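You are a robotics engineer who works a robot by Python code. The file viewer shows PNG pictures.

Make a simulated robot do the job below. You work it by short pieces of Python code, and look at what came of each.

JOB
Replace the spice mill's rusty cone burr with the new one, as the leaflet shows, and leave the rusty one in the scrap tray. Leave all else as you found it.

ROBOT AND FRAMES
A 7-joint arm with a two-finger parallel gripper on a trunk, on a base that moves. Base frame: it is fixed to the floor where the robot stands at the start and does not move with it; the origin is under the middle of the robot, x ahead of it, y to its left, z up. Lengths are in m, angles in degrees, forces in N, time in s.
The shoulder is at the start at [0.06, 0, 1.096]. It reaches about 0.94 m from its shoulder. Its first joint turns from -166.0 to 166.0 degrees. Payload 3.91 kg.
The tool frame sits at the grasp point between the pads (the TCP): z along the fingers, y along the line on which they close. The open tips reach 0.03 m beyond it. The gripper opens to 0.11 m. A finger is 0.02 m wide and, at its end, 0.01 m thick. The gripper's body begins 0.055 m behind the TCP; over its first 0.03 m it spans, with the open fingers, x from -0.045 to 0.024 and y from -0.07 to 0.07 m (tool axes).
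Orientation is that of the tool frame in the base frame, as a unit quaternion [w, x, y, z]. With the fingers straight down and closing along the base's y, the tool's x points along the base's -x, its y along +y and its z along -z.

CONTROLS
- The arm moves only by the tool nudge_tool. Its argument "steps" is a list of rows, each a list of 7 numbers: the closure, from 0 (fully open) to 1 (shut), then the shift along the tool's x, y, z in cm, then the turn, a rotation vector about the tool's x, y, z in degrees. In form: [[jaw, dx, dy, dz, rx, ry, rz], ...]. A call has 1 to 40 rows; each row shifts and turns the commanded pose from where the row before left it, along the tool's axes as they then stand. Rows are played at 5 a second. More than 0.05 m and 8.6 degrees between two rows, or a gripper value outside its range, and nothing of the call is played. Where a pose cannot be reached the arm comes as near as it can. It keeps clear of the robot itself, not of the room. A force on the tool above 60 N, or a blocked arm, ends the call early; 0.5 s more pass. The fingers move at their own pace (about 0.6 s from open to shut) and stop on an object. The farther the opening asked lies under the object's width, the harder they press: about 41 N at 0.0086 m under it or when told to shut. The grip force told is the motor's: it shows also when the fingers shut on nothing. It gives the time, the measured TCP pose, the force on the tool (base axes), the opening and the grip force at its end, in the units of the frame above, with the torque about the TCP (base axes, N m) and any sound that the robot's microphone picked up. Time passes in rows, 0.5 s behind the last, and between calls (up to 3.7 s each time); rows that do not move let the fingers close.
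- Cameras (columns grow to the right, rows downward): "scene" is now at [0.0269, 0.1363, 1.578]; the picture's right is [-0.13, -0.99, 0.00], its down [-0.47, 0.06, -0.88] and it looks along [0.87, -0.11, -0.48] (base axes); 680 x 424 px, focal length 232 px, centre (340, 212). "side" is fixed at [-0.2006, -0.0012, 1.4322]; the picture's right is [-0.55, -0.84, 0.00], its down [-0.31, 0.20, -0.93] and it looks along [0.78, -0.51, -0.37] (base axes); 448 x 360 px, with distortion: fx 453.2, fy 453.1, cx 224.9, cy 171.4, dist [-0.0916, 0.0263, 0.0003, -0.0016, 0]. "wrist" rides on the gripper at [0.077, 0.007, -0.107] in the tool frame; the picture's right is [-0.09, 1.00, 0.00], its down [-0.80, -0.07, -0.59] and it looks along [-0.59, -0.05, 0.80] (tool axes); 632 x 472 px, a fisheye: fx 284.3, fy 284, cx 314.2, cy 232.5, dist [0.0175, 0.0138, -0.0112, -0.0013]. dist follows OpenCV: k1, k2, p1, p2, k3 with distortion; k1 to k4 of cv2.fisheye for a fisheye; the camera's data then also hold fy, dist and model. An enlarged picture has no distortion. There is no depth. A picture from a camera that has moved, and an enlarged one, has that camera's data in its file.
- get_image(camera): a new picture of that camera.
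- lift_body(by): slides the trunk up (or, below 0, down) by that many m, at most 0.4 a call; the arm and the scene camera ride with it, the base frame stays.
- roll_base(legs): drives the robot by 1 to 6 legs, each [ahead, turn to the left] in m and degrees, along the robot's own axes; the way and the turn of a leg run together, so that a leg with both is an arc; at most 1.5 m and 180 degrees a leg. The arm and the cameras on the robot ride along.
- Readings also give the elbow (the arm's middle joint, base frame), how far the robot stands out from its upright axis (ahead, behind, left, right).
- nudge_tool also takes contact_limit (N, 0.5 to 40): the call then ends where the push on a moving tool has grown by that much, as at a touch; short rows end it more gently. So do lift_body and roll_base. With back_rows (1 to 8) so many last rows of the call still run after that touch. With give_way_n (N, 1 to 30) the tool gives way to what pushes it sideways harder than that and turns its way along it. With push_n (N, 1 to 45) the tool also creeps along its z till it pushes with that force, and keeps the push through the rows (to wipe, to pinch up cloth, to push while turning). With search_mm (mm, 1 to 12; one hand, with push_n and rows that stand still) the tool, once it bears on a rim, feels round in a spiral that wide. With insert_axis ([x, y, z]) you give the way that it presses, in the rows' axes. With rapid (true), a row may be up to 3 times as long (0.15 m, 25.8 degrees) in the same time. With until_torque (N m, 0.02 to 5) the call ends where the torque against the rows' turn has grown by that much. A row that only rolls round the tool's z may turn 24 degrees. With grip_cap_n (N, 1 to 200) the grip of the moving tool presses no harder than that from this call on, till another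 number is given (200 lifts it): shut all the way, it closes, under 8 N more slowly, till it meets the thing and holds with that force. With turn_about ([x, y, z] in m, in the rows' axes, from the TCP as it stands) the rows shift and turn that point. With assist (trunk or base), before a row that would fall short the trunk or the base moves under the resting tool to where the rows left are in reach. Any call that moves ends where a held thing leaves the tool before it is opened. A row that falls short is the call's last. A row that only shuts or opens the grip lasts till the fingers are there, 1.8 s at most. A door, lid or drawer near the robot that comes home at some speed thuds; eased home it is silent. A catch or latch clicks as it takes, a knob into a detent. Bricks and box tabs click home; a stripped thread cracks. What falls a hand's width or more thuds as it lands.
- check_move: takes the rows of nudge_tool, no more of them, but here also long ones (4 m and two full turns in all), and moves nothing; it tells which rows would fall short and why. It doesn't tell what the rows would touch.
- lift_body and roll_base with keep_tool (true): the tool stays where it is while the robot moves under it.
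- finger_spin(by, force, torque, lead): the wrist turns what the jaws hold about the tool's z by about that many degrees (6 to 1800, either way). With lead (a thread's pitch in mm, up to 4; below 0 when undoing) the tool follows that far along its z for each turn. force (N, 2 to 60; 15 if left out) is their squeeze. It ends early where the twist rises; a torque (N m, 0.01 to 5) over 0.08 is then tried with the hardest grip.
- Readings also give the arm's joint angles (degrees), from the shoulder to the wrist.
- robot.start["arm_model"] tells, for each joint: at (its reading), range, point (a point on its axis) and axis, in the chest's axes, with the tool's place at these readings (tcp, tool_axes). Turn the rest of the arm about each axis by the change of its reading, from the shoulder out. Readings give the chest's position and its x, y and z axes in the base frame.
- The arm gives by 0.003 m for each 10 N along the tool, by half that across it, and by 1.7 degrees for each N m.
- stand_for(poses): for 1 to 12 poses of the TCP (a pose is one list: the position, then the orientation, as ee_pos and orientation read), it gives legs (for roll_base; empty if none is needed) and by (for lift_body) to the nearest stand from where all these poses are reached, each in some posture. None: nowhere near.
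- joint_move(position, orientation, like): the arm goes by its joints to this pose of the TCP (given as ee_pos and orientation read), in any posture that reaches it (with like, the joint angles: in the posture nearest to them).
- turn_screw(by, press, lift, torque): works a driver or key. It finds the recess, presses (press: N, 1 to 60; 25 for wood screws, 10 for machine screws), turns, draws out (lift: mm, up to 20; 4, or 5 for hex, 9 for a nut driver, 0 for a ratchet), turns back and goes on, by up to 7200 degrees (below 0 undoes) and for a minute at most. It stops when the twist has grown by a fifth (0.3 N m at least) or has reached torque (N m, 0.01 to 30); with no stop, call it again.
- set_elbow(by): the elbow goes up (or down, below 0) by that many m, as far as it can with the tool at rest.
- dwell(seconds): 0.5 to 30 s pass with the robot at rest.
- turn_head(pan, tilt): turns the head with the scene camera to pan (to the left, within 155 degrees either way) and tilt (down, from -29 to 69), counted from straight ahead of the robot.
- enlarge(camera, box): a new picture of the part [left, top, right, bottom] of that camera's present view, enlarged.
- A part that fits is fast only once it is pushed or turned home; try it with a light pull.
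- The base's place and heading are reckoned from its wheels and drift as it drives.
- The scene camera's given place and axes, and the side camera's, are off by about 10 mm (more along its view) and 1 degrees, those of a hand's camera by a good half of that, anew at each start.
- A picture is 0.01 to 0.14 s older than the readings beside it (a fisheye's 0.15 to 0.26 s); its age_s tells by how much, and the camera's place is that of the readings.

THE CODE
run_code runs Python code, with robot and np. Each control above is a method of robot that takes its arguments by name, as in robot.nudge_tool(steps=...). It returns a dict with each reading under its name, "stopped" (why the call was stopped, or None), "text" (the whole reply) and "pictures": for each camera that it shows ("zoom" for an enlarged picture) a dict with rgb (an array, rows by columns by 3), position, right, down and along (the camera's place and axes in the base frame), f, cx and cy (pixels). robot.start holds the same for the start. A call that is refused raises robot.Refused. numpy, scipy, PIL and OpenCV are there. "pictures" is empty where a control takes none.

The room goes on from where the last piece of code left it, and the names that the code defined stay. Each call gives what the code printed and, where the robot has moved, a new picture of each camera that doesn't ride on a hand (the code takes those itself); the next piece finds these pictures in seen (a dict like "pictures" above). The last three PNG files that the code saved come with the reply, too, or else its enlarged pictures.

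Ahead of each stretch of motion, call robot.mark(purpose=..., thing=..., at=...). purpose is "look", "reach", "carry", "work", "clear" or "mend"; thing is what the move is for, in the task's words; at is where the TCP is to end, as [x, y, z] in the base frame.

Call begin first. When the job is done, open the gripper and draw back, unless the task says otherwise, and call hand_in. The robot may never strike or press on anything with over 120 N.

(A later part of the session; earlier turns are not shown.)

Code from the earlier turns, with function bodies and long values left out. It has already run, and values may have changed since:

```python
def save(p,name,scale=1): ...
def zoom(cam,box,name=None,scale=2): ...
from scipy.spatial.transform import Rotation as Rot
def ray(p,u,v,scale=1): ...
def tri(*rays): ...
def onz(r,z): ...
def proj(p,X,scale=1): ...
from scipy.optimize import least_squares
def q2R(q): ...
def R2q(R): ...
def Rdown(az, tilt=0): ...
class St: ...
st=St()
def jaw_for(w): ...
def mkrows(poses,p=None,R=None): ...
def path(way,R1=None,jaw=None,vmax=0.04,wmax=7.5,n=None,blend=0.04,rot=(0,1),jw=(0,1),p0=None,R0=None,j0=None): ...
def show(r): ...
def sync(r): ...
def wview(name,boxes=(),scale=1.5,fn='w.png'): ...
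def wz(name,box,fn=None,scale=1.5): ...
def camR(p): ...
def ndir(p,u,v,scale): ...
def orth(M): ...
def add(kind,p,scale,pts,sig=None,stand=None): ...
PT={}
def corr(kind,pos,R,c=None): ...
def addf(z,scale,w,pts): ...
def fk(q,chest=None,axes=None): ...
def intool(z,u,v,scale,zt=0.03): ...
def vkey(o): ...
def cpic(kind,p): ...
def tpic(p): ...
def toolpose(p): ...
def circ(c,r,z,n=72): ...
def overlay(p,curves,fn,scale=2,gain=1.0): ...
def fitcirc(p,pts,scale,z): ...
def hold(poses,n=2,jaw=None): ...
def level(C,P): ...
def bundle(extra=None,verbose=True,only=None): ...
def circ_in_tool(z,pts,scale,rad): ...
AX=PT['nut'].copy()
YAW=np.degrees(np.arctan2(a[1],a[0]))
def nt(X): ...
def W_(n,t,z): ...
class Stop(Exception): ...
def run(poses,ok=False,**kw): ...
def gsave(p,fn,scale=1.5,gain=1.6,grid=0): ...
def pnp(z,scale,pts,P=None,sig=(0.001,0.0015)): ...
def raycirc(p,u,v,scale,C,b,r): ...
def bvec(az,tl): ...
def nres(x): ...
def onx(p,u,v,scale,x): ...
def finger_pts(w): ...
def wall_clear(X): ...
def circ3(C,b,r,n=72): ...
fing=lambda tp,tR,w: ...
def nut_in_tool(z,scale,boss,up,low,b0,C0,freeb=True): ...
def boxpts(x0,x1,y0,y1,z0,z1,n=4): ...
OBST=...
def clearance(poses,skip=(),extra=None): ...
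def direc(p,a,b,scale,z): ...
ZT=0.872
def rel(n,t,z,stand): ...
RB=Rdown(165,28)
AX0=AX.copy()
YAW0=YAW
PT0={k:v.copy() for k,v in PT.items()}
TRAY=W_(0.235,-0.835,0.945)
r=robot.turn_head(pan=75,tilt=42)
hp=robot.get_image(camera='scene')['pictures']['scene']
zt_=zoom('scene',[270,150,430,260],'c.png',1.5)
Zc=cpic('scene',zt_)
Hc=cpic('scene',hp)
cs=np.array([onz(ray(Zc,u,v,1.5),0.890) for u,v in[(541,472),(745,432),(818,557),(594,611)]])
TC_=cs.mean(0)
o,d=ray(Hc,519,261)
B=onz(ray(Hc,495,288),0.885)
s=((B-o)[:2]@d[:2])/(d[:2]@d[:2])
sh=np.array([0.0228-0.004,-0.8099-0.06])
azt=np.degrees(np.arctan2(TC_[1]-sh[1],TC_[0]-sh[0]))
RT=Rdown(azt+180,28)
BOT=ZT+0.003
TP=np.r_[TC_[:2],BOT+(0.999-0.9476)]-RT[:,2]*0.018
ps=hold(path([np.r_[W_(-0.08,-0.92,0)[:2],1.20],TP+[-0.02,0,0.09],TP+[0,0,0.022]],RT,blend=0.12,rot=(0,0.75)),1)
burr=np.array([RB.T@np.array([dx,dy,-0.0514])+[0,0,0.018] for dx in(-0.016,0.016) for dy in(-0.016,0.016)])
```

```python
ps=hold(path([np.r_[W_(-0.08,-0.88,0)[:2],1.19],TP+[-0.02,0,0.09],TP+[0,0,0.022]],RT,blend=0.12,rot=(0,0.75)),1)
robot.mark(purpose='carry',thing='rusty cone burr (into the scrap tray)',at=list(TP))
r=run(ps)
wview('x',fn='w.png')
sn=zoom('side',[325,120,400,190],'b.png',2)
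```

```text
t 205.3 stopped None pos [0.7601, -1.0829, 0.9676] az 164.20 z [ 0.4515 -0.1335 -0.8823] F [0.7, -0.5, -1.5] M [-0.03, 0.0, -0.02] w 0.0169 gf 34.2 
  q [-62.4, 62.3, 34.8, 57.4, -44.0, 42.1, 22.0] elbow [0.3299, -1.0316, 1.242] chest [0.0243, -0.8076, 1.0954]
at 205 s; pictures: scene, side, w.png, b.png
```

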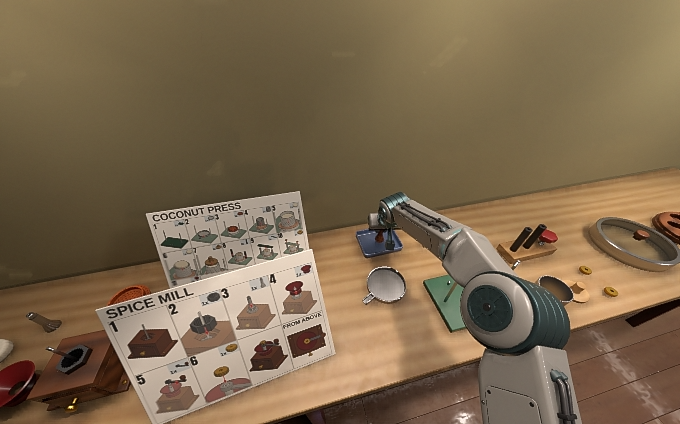

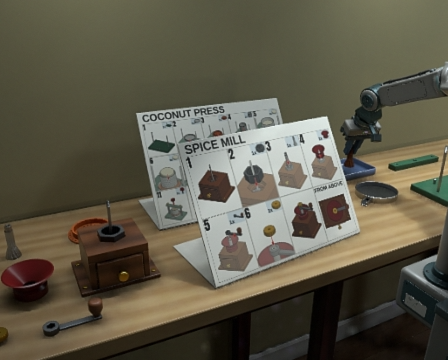

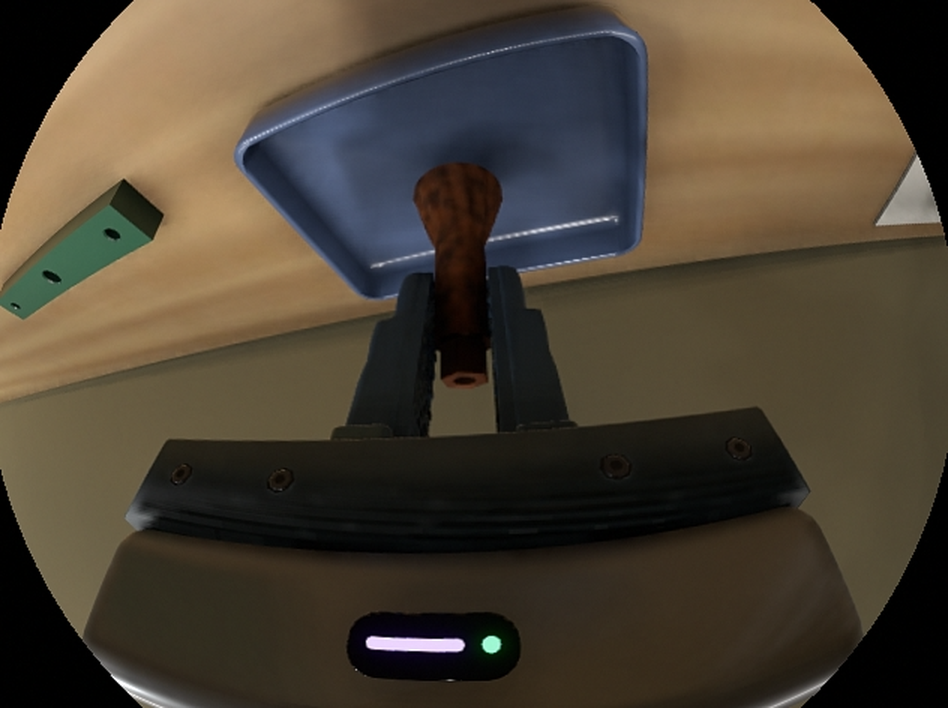

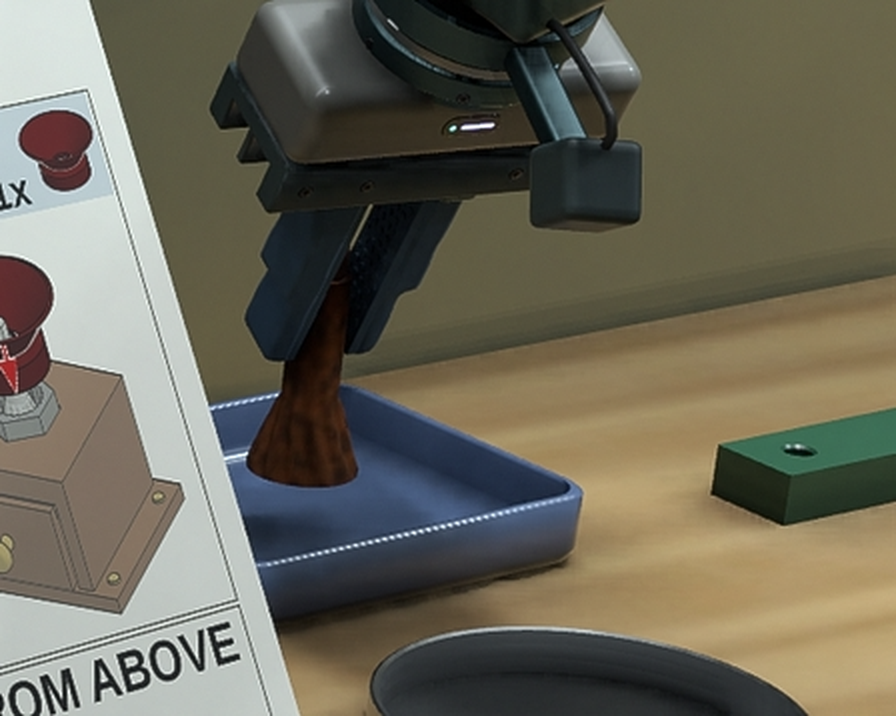

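```python
r=run([(st.p+[0,0,-z_],st.R,1.0) for z_ in(0.005,0.01,0.015,0.018,0.02,0.022,0.024,0.026,0.028,0.03,0.032)],contact_limit=2.5,ok=True)
if r['stopped']:
    robot.mark(purpose='clear',thing='rusty cone burr',at=list(st.p+[-0.03,0,0.08]))
    r=run([(st.p,st.R,jaw_for(0.04))]*3)
    wview('y',fn='w.png')
```

```text
["joints allow a turn about the tool's z of: [190.0, -200.0]", "stopped in row 9: the force on the tool changed by as much as was asked; the commanded pose now lies on the row's line, as far along as the tool got"]
t 207.6 stopped stopped in row 9: the force on the tool changed by as much as was asked; the commanded pose now lies on the row's line, as far along as the tool got pos [0.7614, -1.0827, 0.9448] az 164.20 z [ 0.4515 -0.1335 -0.8823] F [-0.8, 0.3, -1.4] M [0.0, 0.02, 0.0] w 0.0169 gf 34.6 
  q [-62.9, 64.0, 33.7, 57.4, -44.4, 40.2, 22.6] elbow [0.3351, -1.0335, 1.2335] chest [0.0244, -0.8076, 1.0954]
t 209.1 stopped None pos [0.7614, -1.0827, 0.9443] az 164.20 z [ 0.4515 -0.1335 -0.8823] F [0.0, 0.1, 0.0] M [0.02, 0.02, 0.02] w 0.0403 gf 0.1 
  q [-62.9, 64.0, 33.7, 57.4, -44.4, 40.2, 22.6] elbow [0.337, -1.0335, 1.2315] chest [0.0243, -0.8075, 1.0954]
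at 209 s; pictures: scene, side, w.png
```

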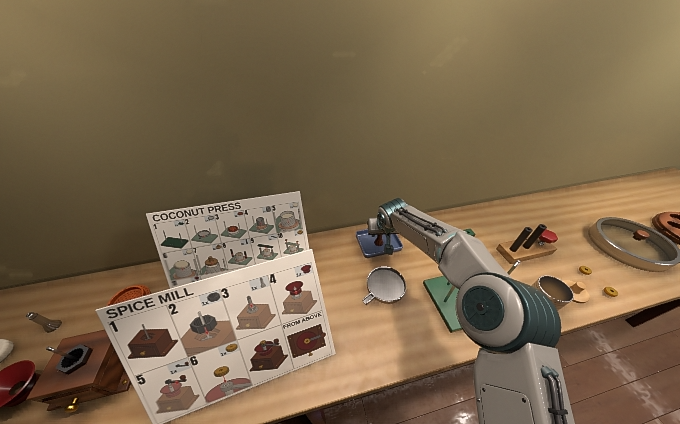

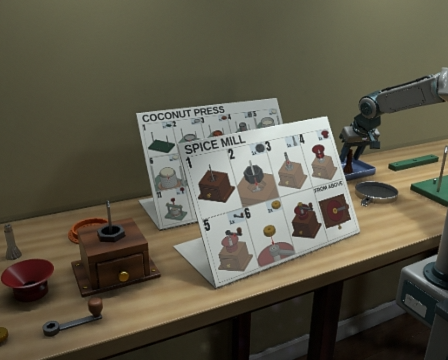

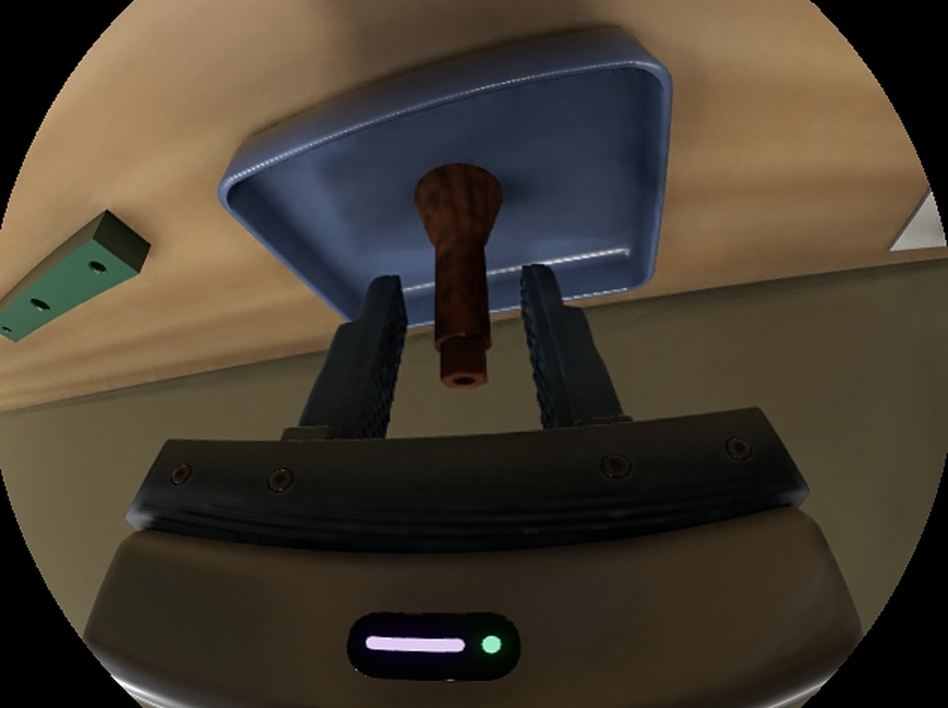

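```python
h=np.radians(-94.0); bx=np.array([0.0258,-0.8086]); C_=np.r_[bx+0.42*np.array([np.cos(h),np.sin(h)])+0.10*np.array([-np.sin(h),np.cos(h)]),1.16]
ps=path([st.p-st.R[:,2]*0.11,np.r_[W_(-0.08,-0.87,0)[:2],1.18],C_],Rdown(-94+192),blend=0.07,rot=(0.15,1))
print(len(ps),clearance(ps),clearance(ps,extra=boxpts(-0.01,0.01,-0.035,0.035,0,0.03)),robot.check_move(steps=mkrows(ps))['text'])
robot.mark(purpose='clear',thing='rusty cone burr',at=list(C_))
r=run(ps)
tr=zoom('scene',[345,210,415,270],'a.png',1.5)
robot.mark(purpose='reach',thing='new cone burr',at=[0.786,-0.075,0.95])
r=robot.roll_base(legs=[[-0.73,0],[0,87.6]]); print(r['text']); sync(r)
r=robot.turn_head(pan=-12,tilt=42); sync(r)
```

```text
23 {} {'table': (0.049, 0)} every row is in reach
t 214.2 stopped None pos [0.0979, -1.238, 1.1591] az 98.03 z [-0.0017  0.0041 -1.    ] F [-0.2, -0.1, 0.3] M [-0.01, 0.04, 0.0] w 0.0403 gf 0.0 
  q [2.4, 1.2, 18.4, 113.4, -0.4, 65.7, 4.4] elbow [0.0242, -0.913, 1.475] chest [0.0233, -0.8091, 1.0959]
t: 221.8
ee_pos: [0.5073, -0.0253, 1.1589]
orientation: [-0.001, -0.045, 0.999, -0.002]
contact_force: [-0.7, -0.3, 0.7]
moment: [0.02, 0.0, -0.02]
gripper_width: 0.0403
gripper_force: 0.1
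joint angles: [2.3, 1.2, 18.5, 113.4, -0.6, 65.6, 4.5]
elbow: [0.1793, -0.0822, 1.4743]
trunk travel left (down, up): [-0.541, 0.069]
robot x, y, heading: [0.072, -0.0798, -6.8]
stands out: [0.475, 0.254, 0.27, 0.258]
chest position: [0.0736, -0.0792, 1.096]
chest axes: [[0.9931, -0.1171, 0.0], [0.1171, 0.9931, -0.0001], [0.0, 0.0001, 1.0]]
head pan, tilt: [75.0, 41.9]
at 224 s; pictures: scene, side, a.png
```

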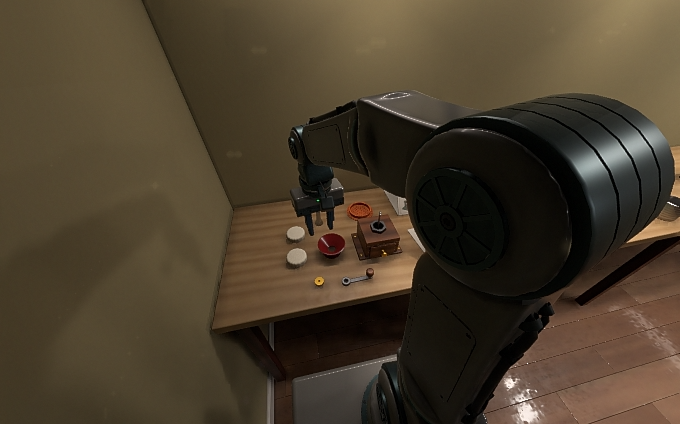

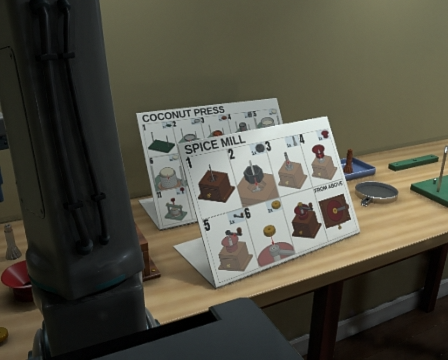

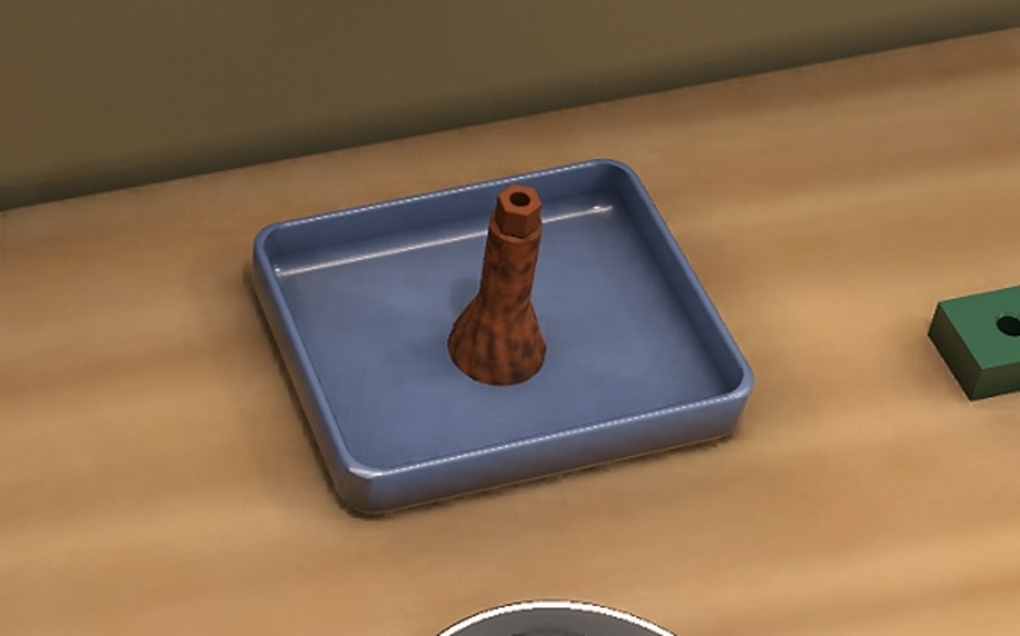

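```python
wview('A',fn='w.png')
sA=zoom('scene',[335,195,415,275],'b.png',1.5)
```

```text
at 224 s; pictures: w.png, b.png
```

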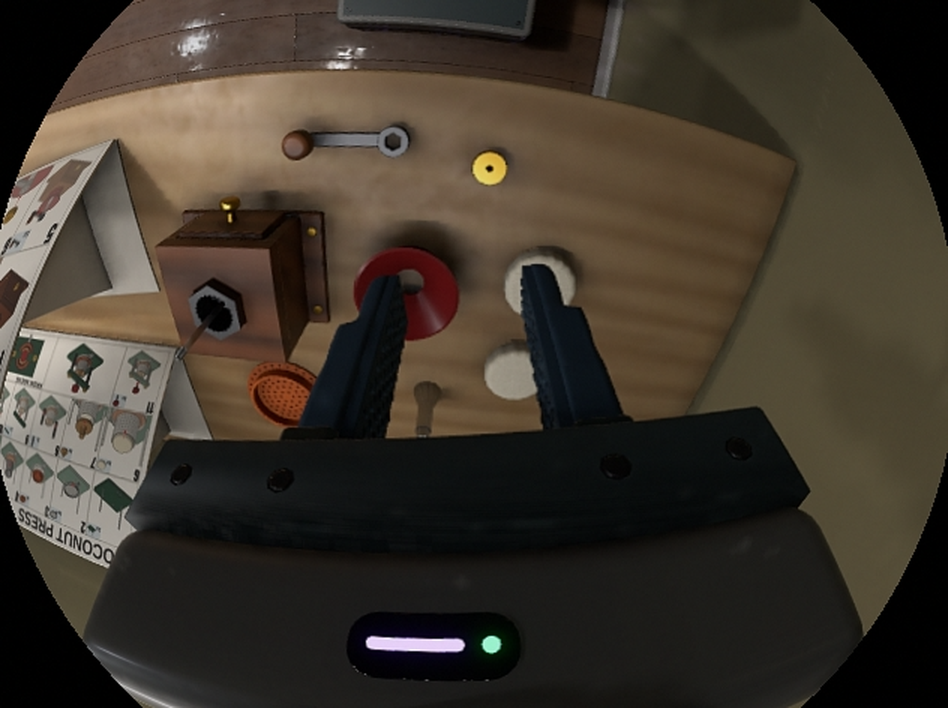

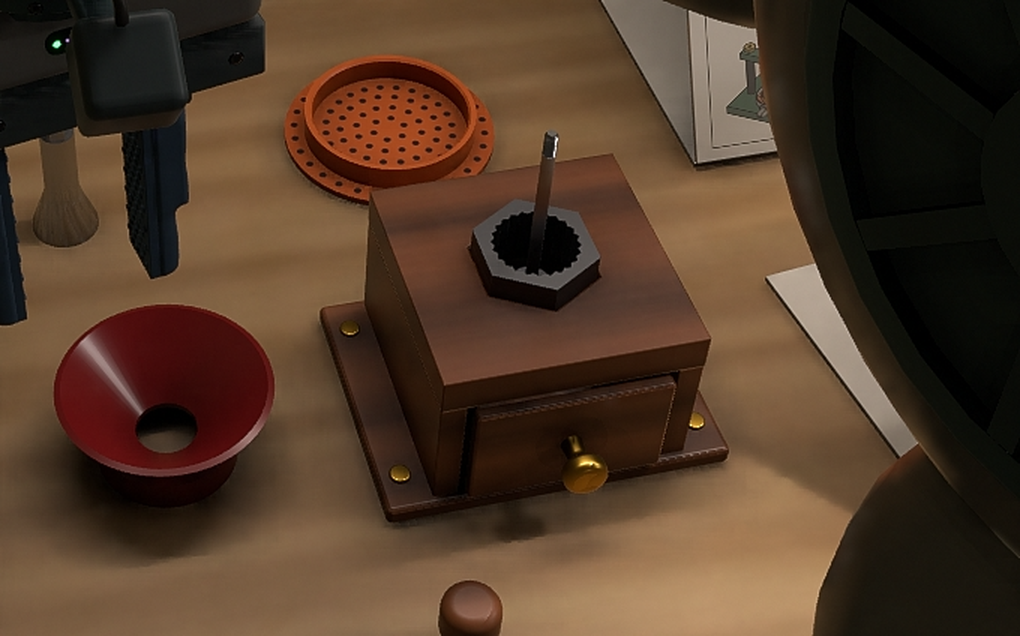

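```python
zA=wz('A',[95,120,230,255]); gsave(zA,'a.png',1.5,1.5)
zB=wz('A',[180,70,350,140]); gsave(zB,'b.png',1.5,1.3)
```

```text
at 224 s; pictures: a.png, b.png
```

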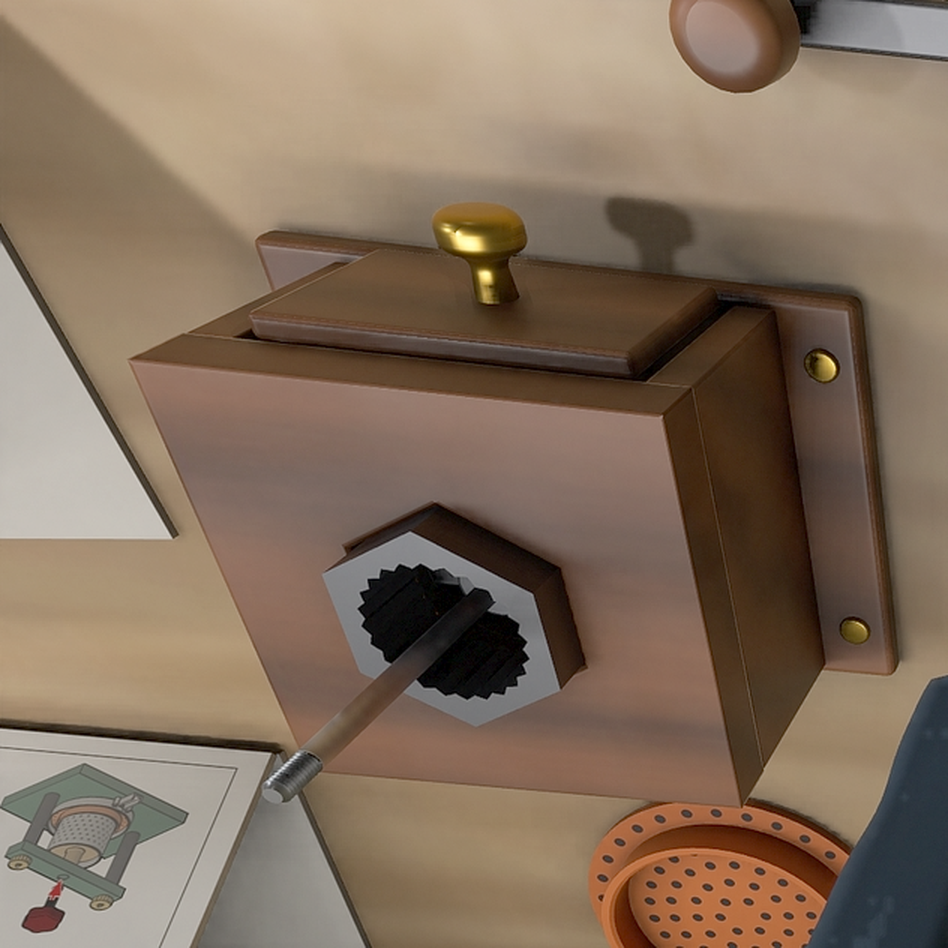

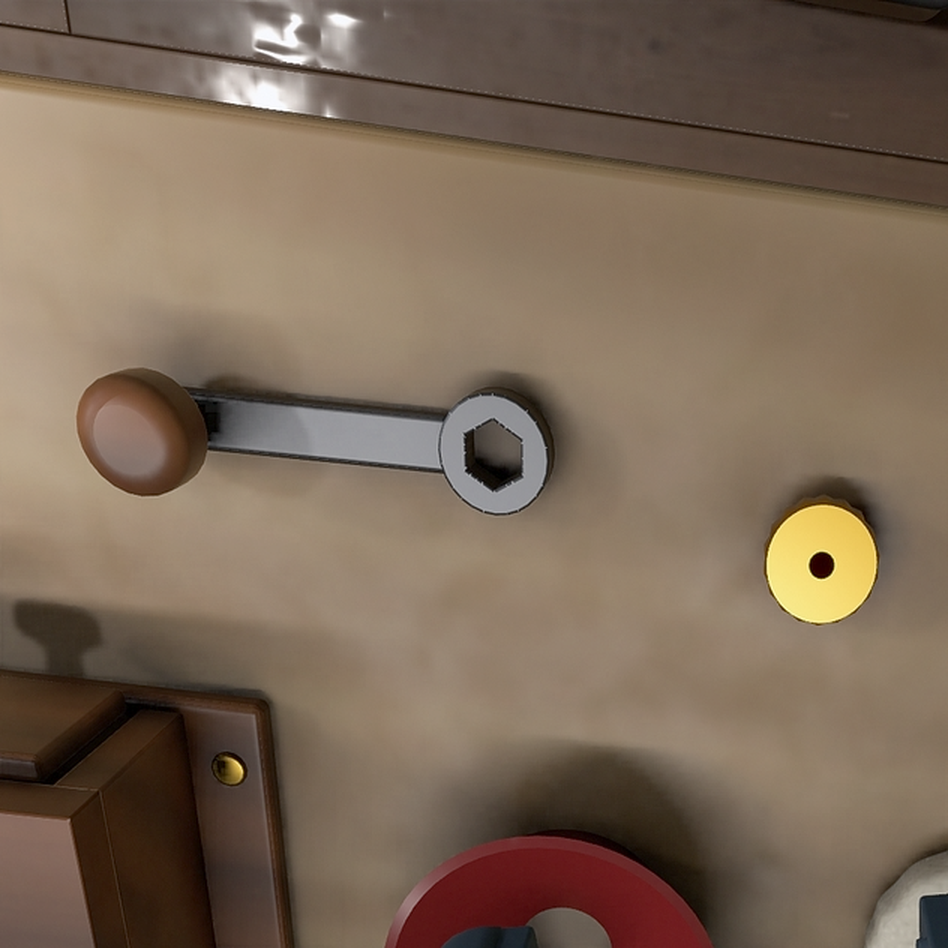

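```python
PT0['tip']=np.array([AX0[0]+0.0001,AX0[1]-0.0001,1.0364])
ob=[(cpic('wrist',zA),1.5,dict(FRtop=(129,360),FLtop=(662,417),BLtop=(742,807),screwFL=(821,365),screwBL=(855,630),tip=(272,795))),(cpic('wrist',zB),1.5,dict(screwFL=(228.5,768),FLtop=(70,819)))]
def xf(x,X): 
    return Rot.from_euler('z',x[3]).apply(X-AX0)+AX0+x[:3]
def res(x):
    o=[]
    for p,s,pts in ob:
        for n,(u,v) in pts.items(): o+=list(proj(p,xf(x,PT0[n]),s)-[u,v])
    return np.r_[o,x[2]/0.001]
s=least_squares(res,np.zeros(4),x_scale=0.01); print(s.x[:3]*1000,np.degrees(s.x[3]),np.round(s.fun,1))
DR=s.x.copy(); DR[2]=0
for k in PT0: PT[k]=xf(DR,PT0[k])
AX=xf(DR,AX0); YAW=YAW0+np.degrees(DR[3]); print(AX,YAW,PT['newtop'])
WB=cpic('wrist',zB); ZT=0.871
NUTB=onz(ray(WB,821,565,1.5),ZT+0.015); HUBB=onz(ray(WB,494,454,1.5),ZT+0.0115); print('nut',NUTB,nt(NUTB),'hub',HUBB,nt(HUBB),'crank dir',direc(WB,(445,408),(215,388),1.5,ZT+0.007),direc(WB,(440,472),(215,452),1.5,ZT+0.007))
Sx=cpic('scene',sA); print('head check',[np.round(proj(Sx,PT[n],1.5)) for n in('FLtop','FRtop','BLtop','BRtop','tip')])
```

```text
[2.3596 0.177  1.4448] 0.09638429827675032 [-0.6 -0.9 -0.  -1.8 -0.2  0.1 -0.3  1.  -1.   0.3  2.2  0.9 -0.3  1.2
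 -0.5 -0.6  1.4]
[ 0.6094 -0.2518  1.0396] -6.300214570589089 [ 0.7879 -0.0742  0.9486]
nut [ 0.5153 -0.0053  0.886 ] [-0.1206  0.2347  0.886 ] hub [ 0.49   -0.0894  0.8825] [-0.1365  0.1484  0.8825] crank dir -94.14068116079167 -94.36572517248729
head check [array([446., 388.]), array([714., 341.]), array([372., 194.]), array([615., 156.]), array([554., 135.])]
at 224 s; pictures: none, as the robot has not moved
```

```python
st.jaw=jaw_for(0.04); OBST.pop('rods'); NB0=PT['newtop']
RN=Rdown(190); pre=np.r_[NB0[:2],0.985]
ps=hold(path([pre+[-0.01,0,0.075],pre],RN,blend=0.07),2)
print(len(ps),clearance(ps),robot.check_move(steps=mkrows(ps))['text'])
robot.mark(purpose='reach',thing='new cone burr',at=[NB0[0],NB0[1],0.939])
r=run(ps)
wview('B',fn='w.png'); zB=wz('B',[255,110,375,230]); gsave(zB,'a.png',1.5,1.6)
```

```text
14 {} every row is in reach
t 226.7 stopped None pos [0.7866, -0.0733, 0.9846] az -170.02 z [-0.006  -0.0005 -1.    ] F [-0.4, -0.4, 0.5] M [0.0, -0.02, 0.02] w 0.0403 gf 0.0 
  q [-1.1, 52.5, 13.4, 62.9, -11.6, 66.2, -2.4] elbow [0.4565, -0.1099, 1.2979] chest [0.0736, -0.0792, 1.096]
at 227 s; pictures: scene, side, w.png, a.png
```

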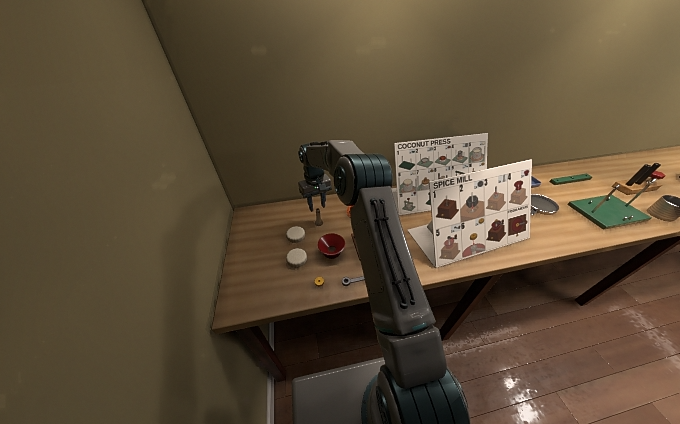

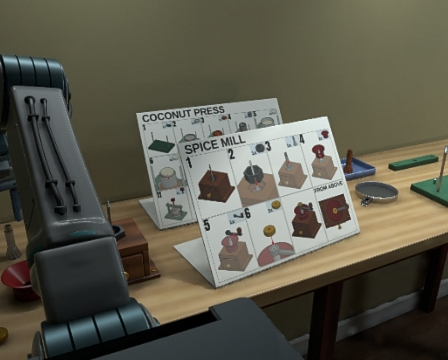

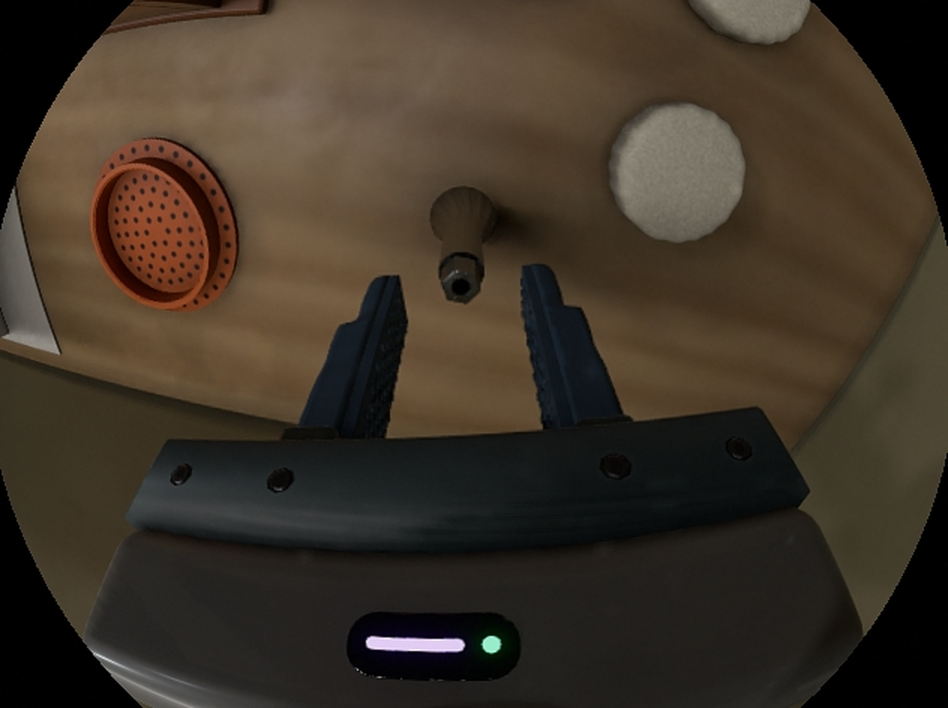

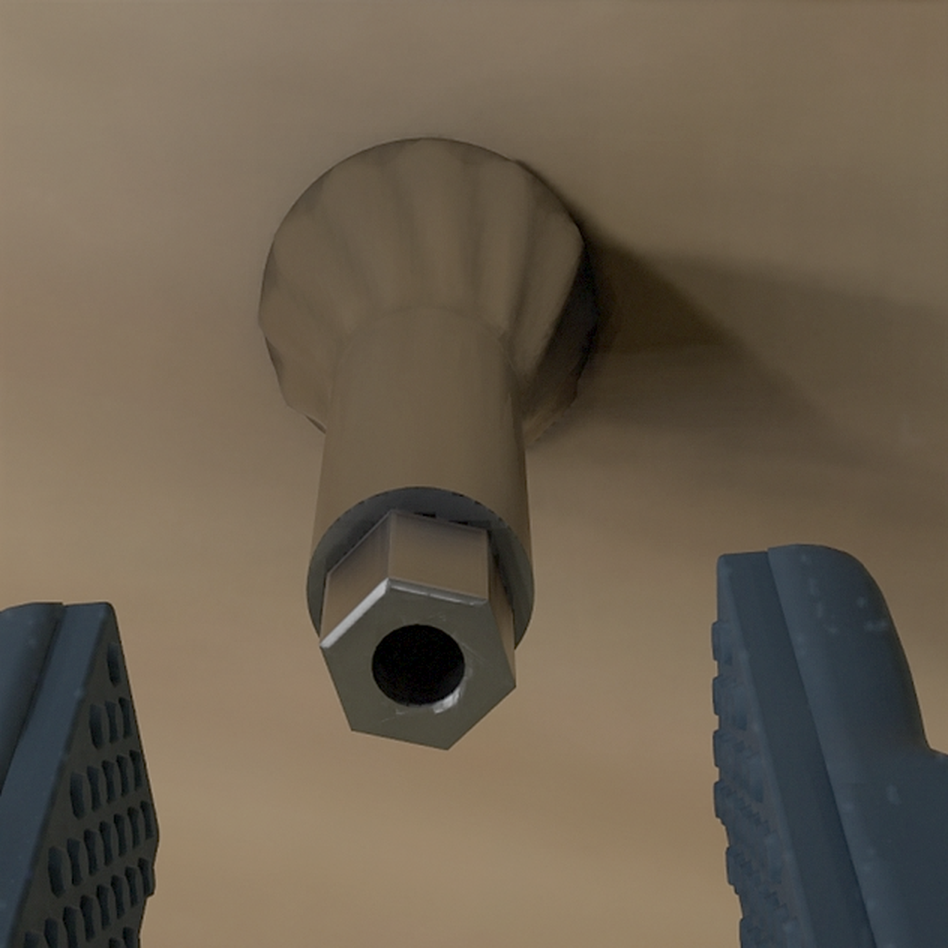

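```python
WB=cpic('wrist',zB); tp,tR=toolpose(zB)
hexpx=[(388,580),(490,600),(517,686),(447,750),(351,730),(320,646)]; basepx=[(259,310),(425,138),(598,305),(290,210),(565,208),(285,400),(578,395)]
for dz in(-0.002,0,0.002):
    hx=np.array([onz(ray(WB,u,v,1.5),0.948+dz) for u,v in hexpx]); cc=hx.mean(0); bc=fitcirc(WB,basepx,1.5,0.871+dz)
    print(dz,cc,np.linalg.norm(hx-cc,axis=1).mean(),np.degrees(np.arctan2(hx[:,1]-cc[1],hx[:,0]-cc[0]))%60,bc)
print(tp,st.p,tR[:,2],fitcirc(WB,[(372,666),(418,624),(465,662),(419,705)],1.5,0.948))
```

```text
-0.002 [ 0.789  -0.0731  0.946 ] 0.007591441698947699 [21.9345 21.0922 22.4226 21.0715 21.0437 21.7501] (array([ 0.7892, -0.0731]), np.float64(0.01796861759467968), np.float64(0.00017383877710620138))
0 [ 0.7879 -0.0731  0.948 ] 0.007482438911403347 [21.9345 21.0922 22.4226 21.0715 21.0437 21.7501] (array([ 0.7885, -0.0732]), np.float64(0.017802463772015414), np.float64(0.00017223130911800735))
0.002 [ 0.7869 -0.0732  0.95  ] 0.007373436123858999 [21.9345 21.0922 22.4226 21.0715 21.0437 21.7501] (array([ 0.7878, -0.0732]), np.float64(0.017636309949374707), np.float64(0.00017062384114835752))
[ 0.7877 -0.0725  0.984 ] [ 0.7879 -0.0742  0.985 ] [-0.0016 -0.0025 -1.    ] (array([ 0.7878, -0.0732]), np.float64(0.0034229304715533058), np.float64(4.100868221450964e-05))
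at 227 s; pictures: none, as the robot has not moved
```

```python
g=st.p+(np.array([0.7885,-0.0731,0.939])-tp)
r=run(path([np.r_[g[:2],0.97],g],jaw=jaw_for(0.03),vmax=0.015,blend=0.01,jw=(0.3,1)))
r=run(hold([(st.p,st.R,1.0)],3),grip_cap_n=40)
robot.mark(purpose='carry',thing='new cone burr',at=[AX[0],AX[1],1.016])
RI=Rdown(190-27.9); pre=np.r_[AX[:2],1.0364+0.068+0.012]
ps=hold(path([st.p+[0,0,0.10],np.r_[st.p[:2]*0.55+AX[:2]*0.45,1.14],pre+[0,0,0.02],pre],RI,blend=0.05,rot=(0.15,0.85),vmax=0.035),2)
a=np.linspace(0,2*np.pi,12); burr=np.c_[0.018*np.cos(a),0.018*np.sin(a),np.full(12,0.068)]
OBST.pop('new',None); OBST['spindle']=('cyl',(0,0,0.003,1.0364))
print(len(ps),clearance(ps),clearance(ps[3:],extra=burr),robot.check_move(steps=mkrows(ps))['text'])
```

```text
t 228.8 stopped None pos [0.7891, -0.0741, 0.9382] az -170.02 z [-0.0058 -0.0025 -1.    ] F [0.2, -0.2, -1.4] M [0.0, 0.04, 0.0] w 0.0302 gf 0.1 
  q [-1.3, 55.6, 12.7, 64.5, -12.1, 61.3, -2.1] elbow [0.4657, -0.1089, 1.2819] chest [0.0739, -0.0792, 1.096]
t 229.9 stopped None pos [0.7889, -0.0742, 0.9386] az -170.02 z [-0.0058 -0.0025 -1.    ] F [0.5, -0.6, 0.5] M [-0.01, 0.03, 0.01] w 0.0166 gf 41.2 
  q [-1.3, 55.6, 12.7, 64.5, -12.1, 61.4, -2.1] elbow [0.4657, -0.1089, 1.2819] chest [0.0736, -0.0792, 1.096]
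17 {} {'spindle': (0.019, 11)} every row is in reach
at 230 s; pictures: scene, side
```

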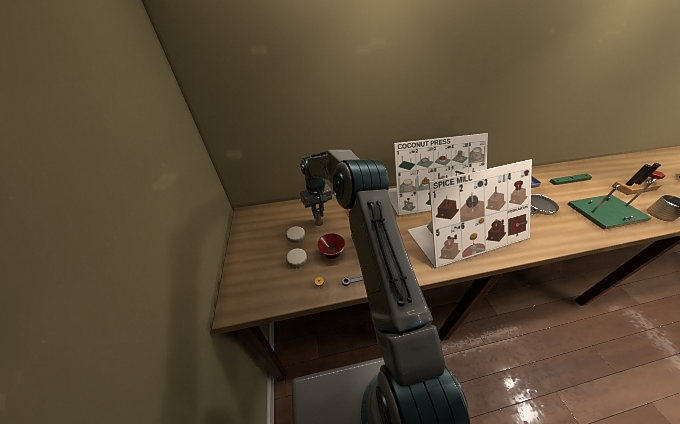

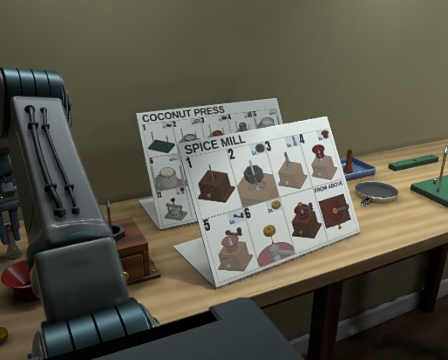

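```python
r=run(ps)
wview('C',fn='w.png'); zC=wz('C',[205,10,425,230]); gsave(zC,'a.png',1.5,1.5)
zC2=wz('C',[245,135,375,265]); gsave(zC2,'b.png',1.5,1.8)
```

```text
t 233.6 stopped None pos [0.61, -0.2514, 1.1163] az 162.17 z [-0.0046 -0.0033 -1.    ] F [-0.3, -0.3, -0.3] M [0.02, 0.0, 0.0] w 0.0166 gf 40.8 
  q [18.6, 21.5, 8.1, 94.0, -3.6, 64.9, 1.5] elbow [0.294, -0.1575, 1.4377] chest [0.0737, -0.0793, 1.0963]
at 234 s; pictures: scene, side, w.png, a.png, b.png
```

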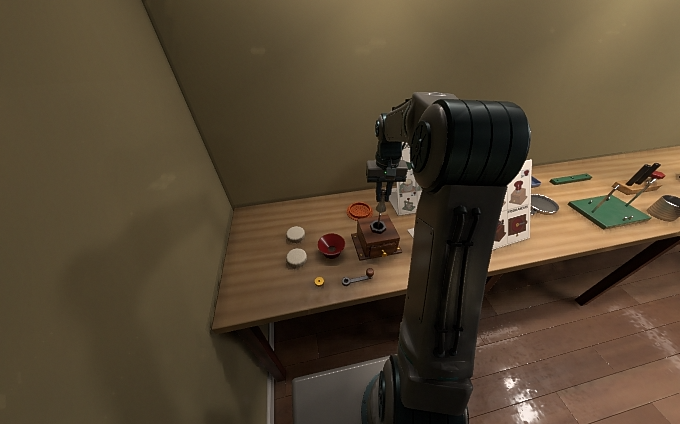

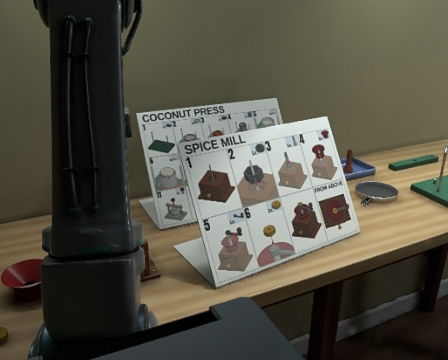

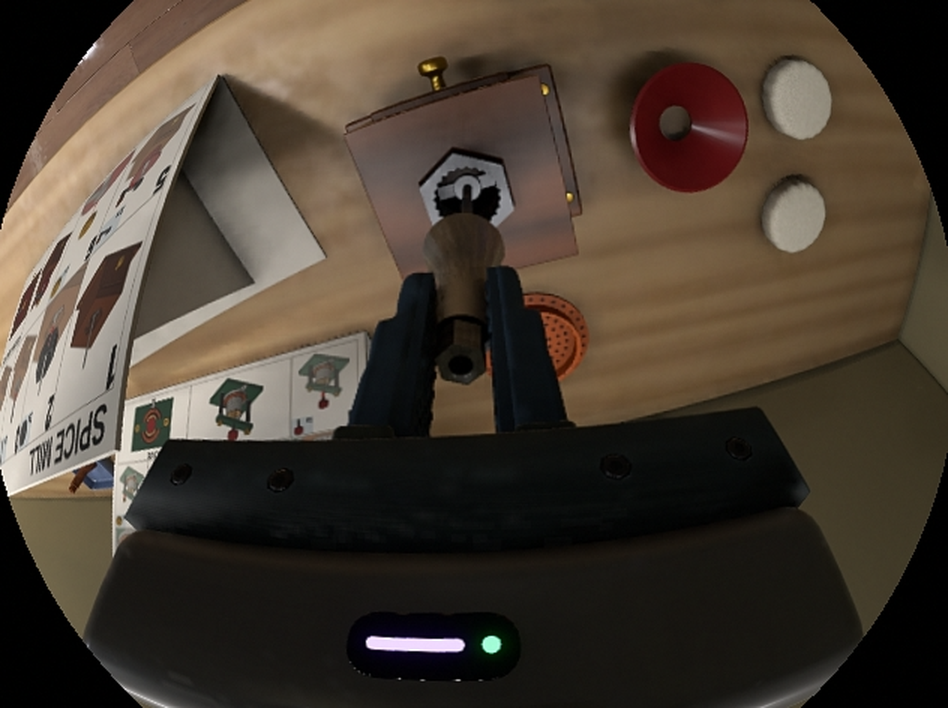

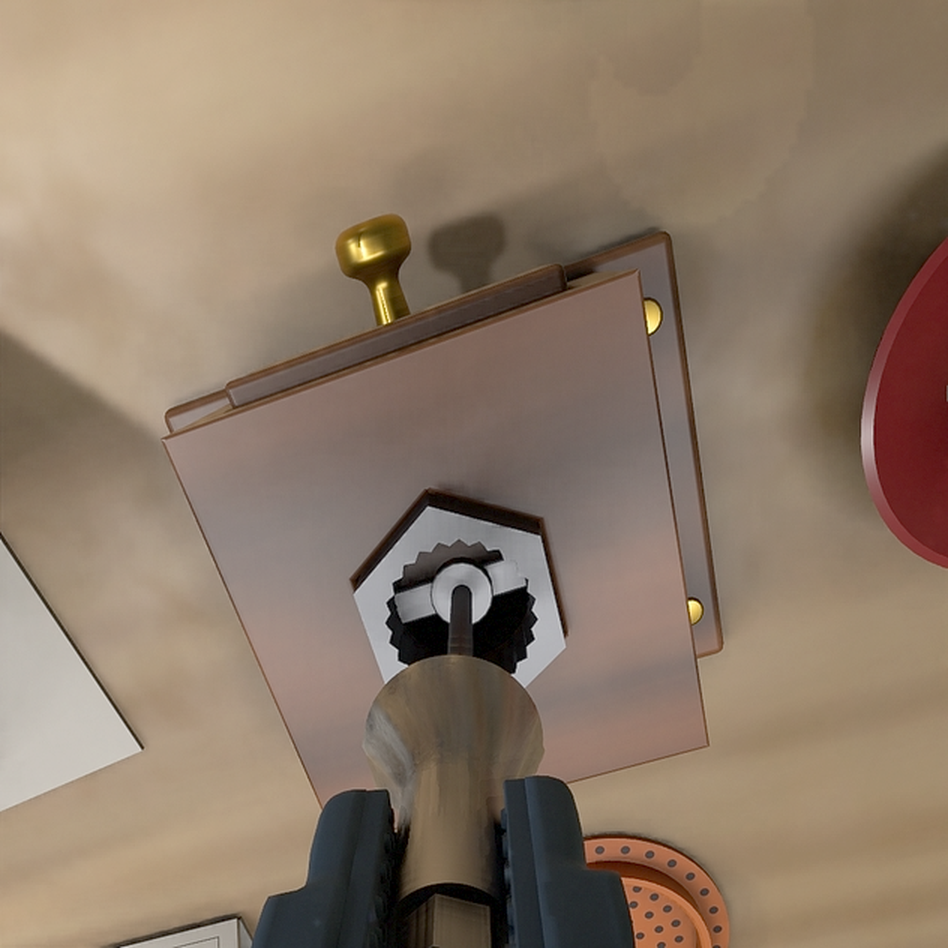

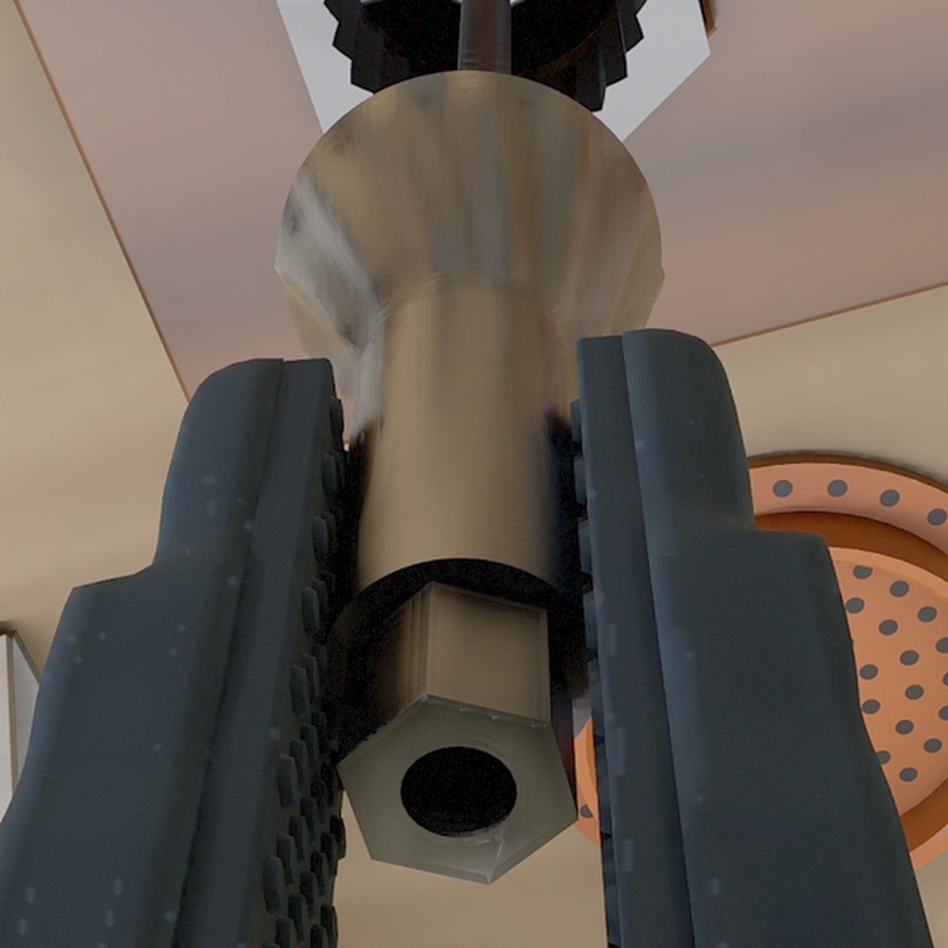

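```python
PT['collar']=np.r_[AX[:2],0.9476]
pnp(zC,1.5,dict(FRtop=(161,438),FLtop=(639,270),BLtop=(709,745),collar=(461.5,594)),sig=(0.0015,0.002))
tp,tR=toolpose(zC); T=tpic(zC2)
hexpx=[(425,694),(551,724),(578,819),(490,884),(370,857),(336,767)]; basepx=[(277,250),(300,165),(380,92),(475,71),(590,112),(650,190),(662,255)]
for L in(0.0665,0.0675,0.0685):
    hx=np.array([onz(ray(T,u,v,1.5),L-0.077) for u,v in hexpx]); cc=hx.mean(0); bc=fitcirc(T,basepx,1.5,L); print(L,cc,np.linalg.norm(hx-cc,axis=1).mean(),bc)
print('tool',tp,'cmd',st.p,tR[:,2],'tip in tool',tR.T@(PT['tip']-tp),'collar in tool',tR.T@(PT['collar']-tp))
hw=(tR@(hx-cc).T).T; print('hex',np.degrees(np.arctan2(hw[:,1],hw[:,0]))%60)
sC=zoom('scene',[365,192,397,234]); gsave(sC,'a.png',1.5,1.5)
```

```text
pnp [ 0.61  1.34 -1.35] [-0.05  0.02  0.04] res [0.8 1.5 0.7 1.7]
0.0665 [ 0.0009  0.0001 -0.0105] 0.007439612649393016 (array([0.0006, 0.0001]), np.float64(0.01748446170184242), np.float64(4.690286162528298e-05))
0.0675 [ 0.0001 -0.     -0.0095] 0.007521638500844966 (array([0.0001, 0.    ]), np.float64(0.01758872305892384), np.float64(4.718254744502659e-05))
0.0685 [-0.0008 -0.0001 -0.0085] 0.00760366435229692 (array([-0.0003, -0.    ]), np.float64(0.017692984416005274), np.float64(4.7462233264794484e-05))
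tool [ 0.6097 -0.2526  1.1163] cmd [ 0.6094 -0.2518  1.1164] [-0.0013 -0.0056 -1.    ] tip in tool [0.0004 0.0011 0.0799] collar in tool [0.0006 0.0017 0.1687]
hex [51.362  50.4407 51.2559 51.6799 49.907  51.9691]
at 234 s; pictures: a.png
```

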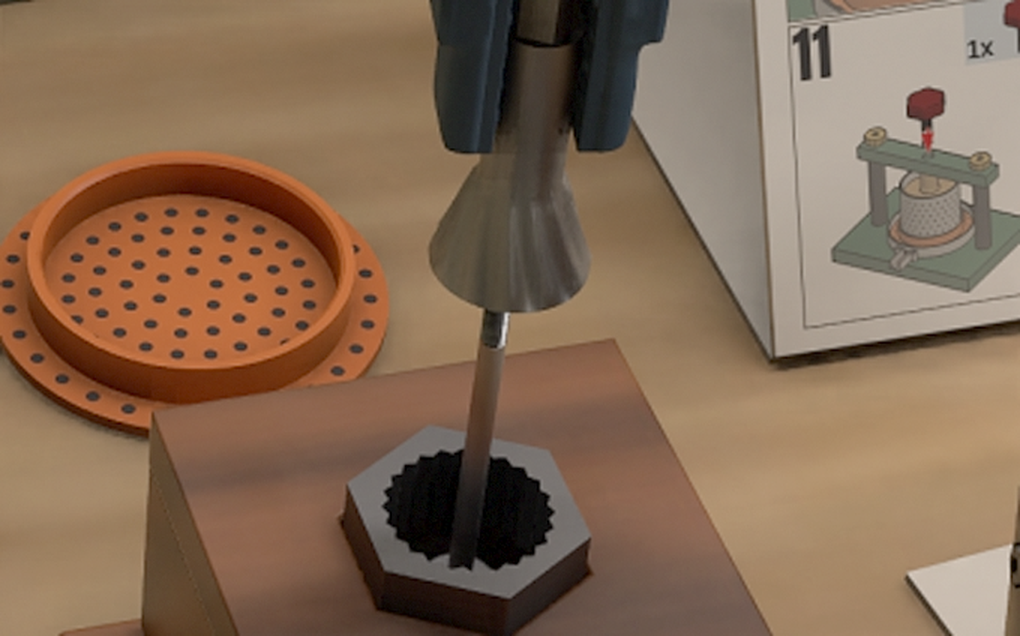

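```python
def level_R(R,zerr,dyaw=0):
    # turn the command so that a measured z axis (zerr[0],zerr[1],-1) becomes plumb
    v=np.array([zerr[0],zerr[1],-1.]); v/=np.linalg.norm(v); ax=np.cross(v,[0,0,-1.])
    return Rot.from_euler('z',dyaw,degrees=True).as_matrix()@Rot.from_rotvec(ax).as_matrix()@R
R1=level_R(st.R,(-0.0025,-0.0048),2.6)
bot=tp+tR@np.array([0,0,0.0675]); dxy=(PT['tip']-bot)[:2]
botc=st.p+st.R@np.array([0,0,0.0675]); botc[:2]+=dxy
g=botc-R1@np.array([0,0,0.0675]); print(dxy,g,st.p)
robot.mark(purpose='carry',thing='new cone burr (onto the spindle)',at=[g[0],g[1],1.015])
zs=[0.004,0.008,0.011,0.014,0.017,0.021,0.026]+list(np.arange(0.036,0.097,0.01))+[0.098,0.1,0.102,0.104,0.106]
r=run([(g-[0,0,z_],R1,1.0) for z_ in zs],contact_limit=6,ok=True)
wview('D',fn=None); zD=wz('D',[170,20,460,300]); gsave(zD,'a.png',1.5,1.5)
sC=zoom('scene',[360,198,402,240]); gsave(sC,'b.png',1.5,1.5)
```

```text
[-0.0001  0.0011] [ 0.6091 -0.251   1.1164] [ 0.6094 -0.2518  1.1164]
["joints allow a turn about the tool's z of: [230.0, -220.0]", "stopped in row 19: the force on the tool changed by as much as was asked; the commanded pose now lies on the row's line, as far along as the tool got"]
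t 239.4 stopped stopped in row 19: the force on the tool changed by as much as was asked; the commanded pose now lies on the row's line, as far along as the tool got pos [0.6084, -0.2513, 1.0152] az 164.60 z [ 0.0008  0.0059 -1.    ] F [2.8, 1.1, -1.0] M [0.0, 0.05, -0.02] w 0.0166 gf 40.6 
  q [18.4, 28.0, 7.6, 101.9, -4.3, 50.5, -0.2] elbow [0.3277, -0.1707, 1.4156] chest [0.0741, -0.0792, 1.0962]
at 239 s; pictures: scene, side, a.png, b.png
```

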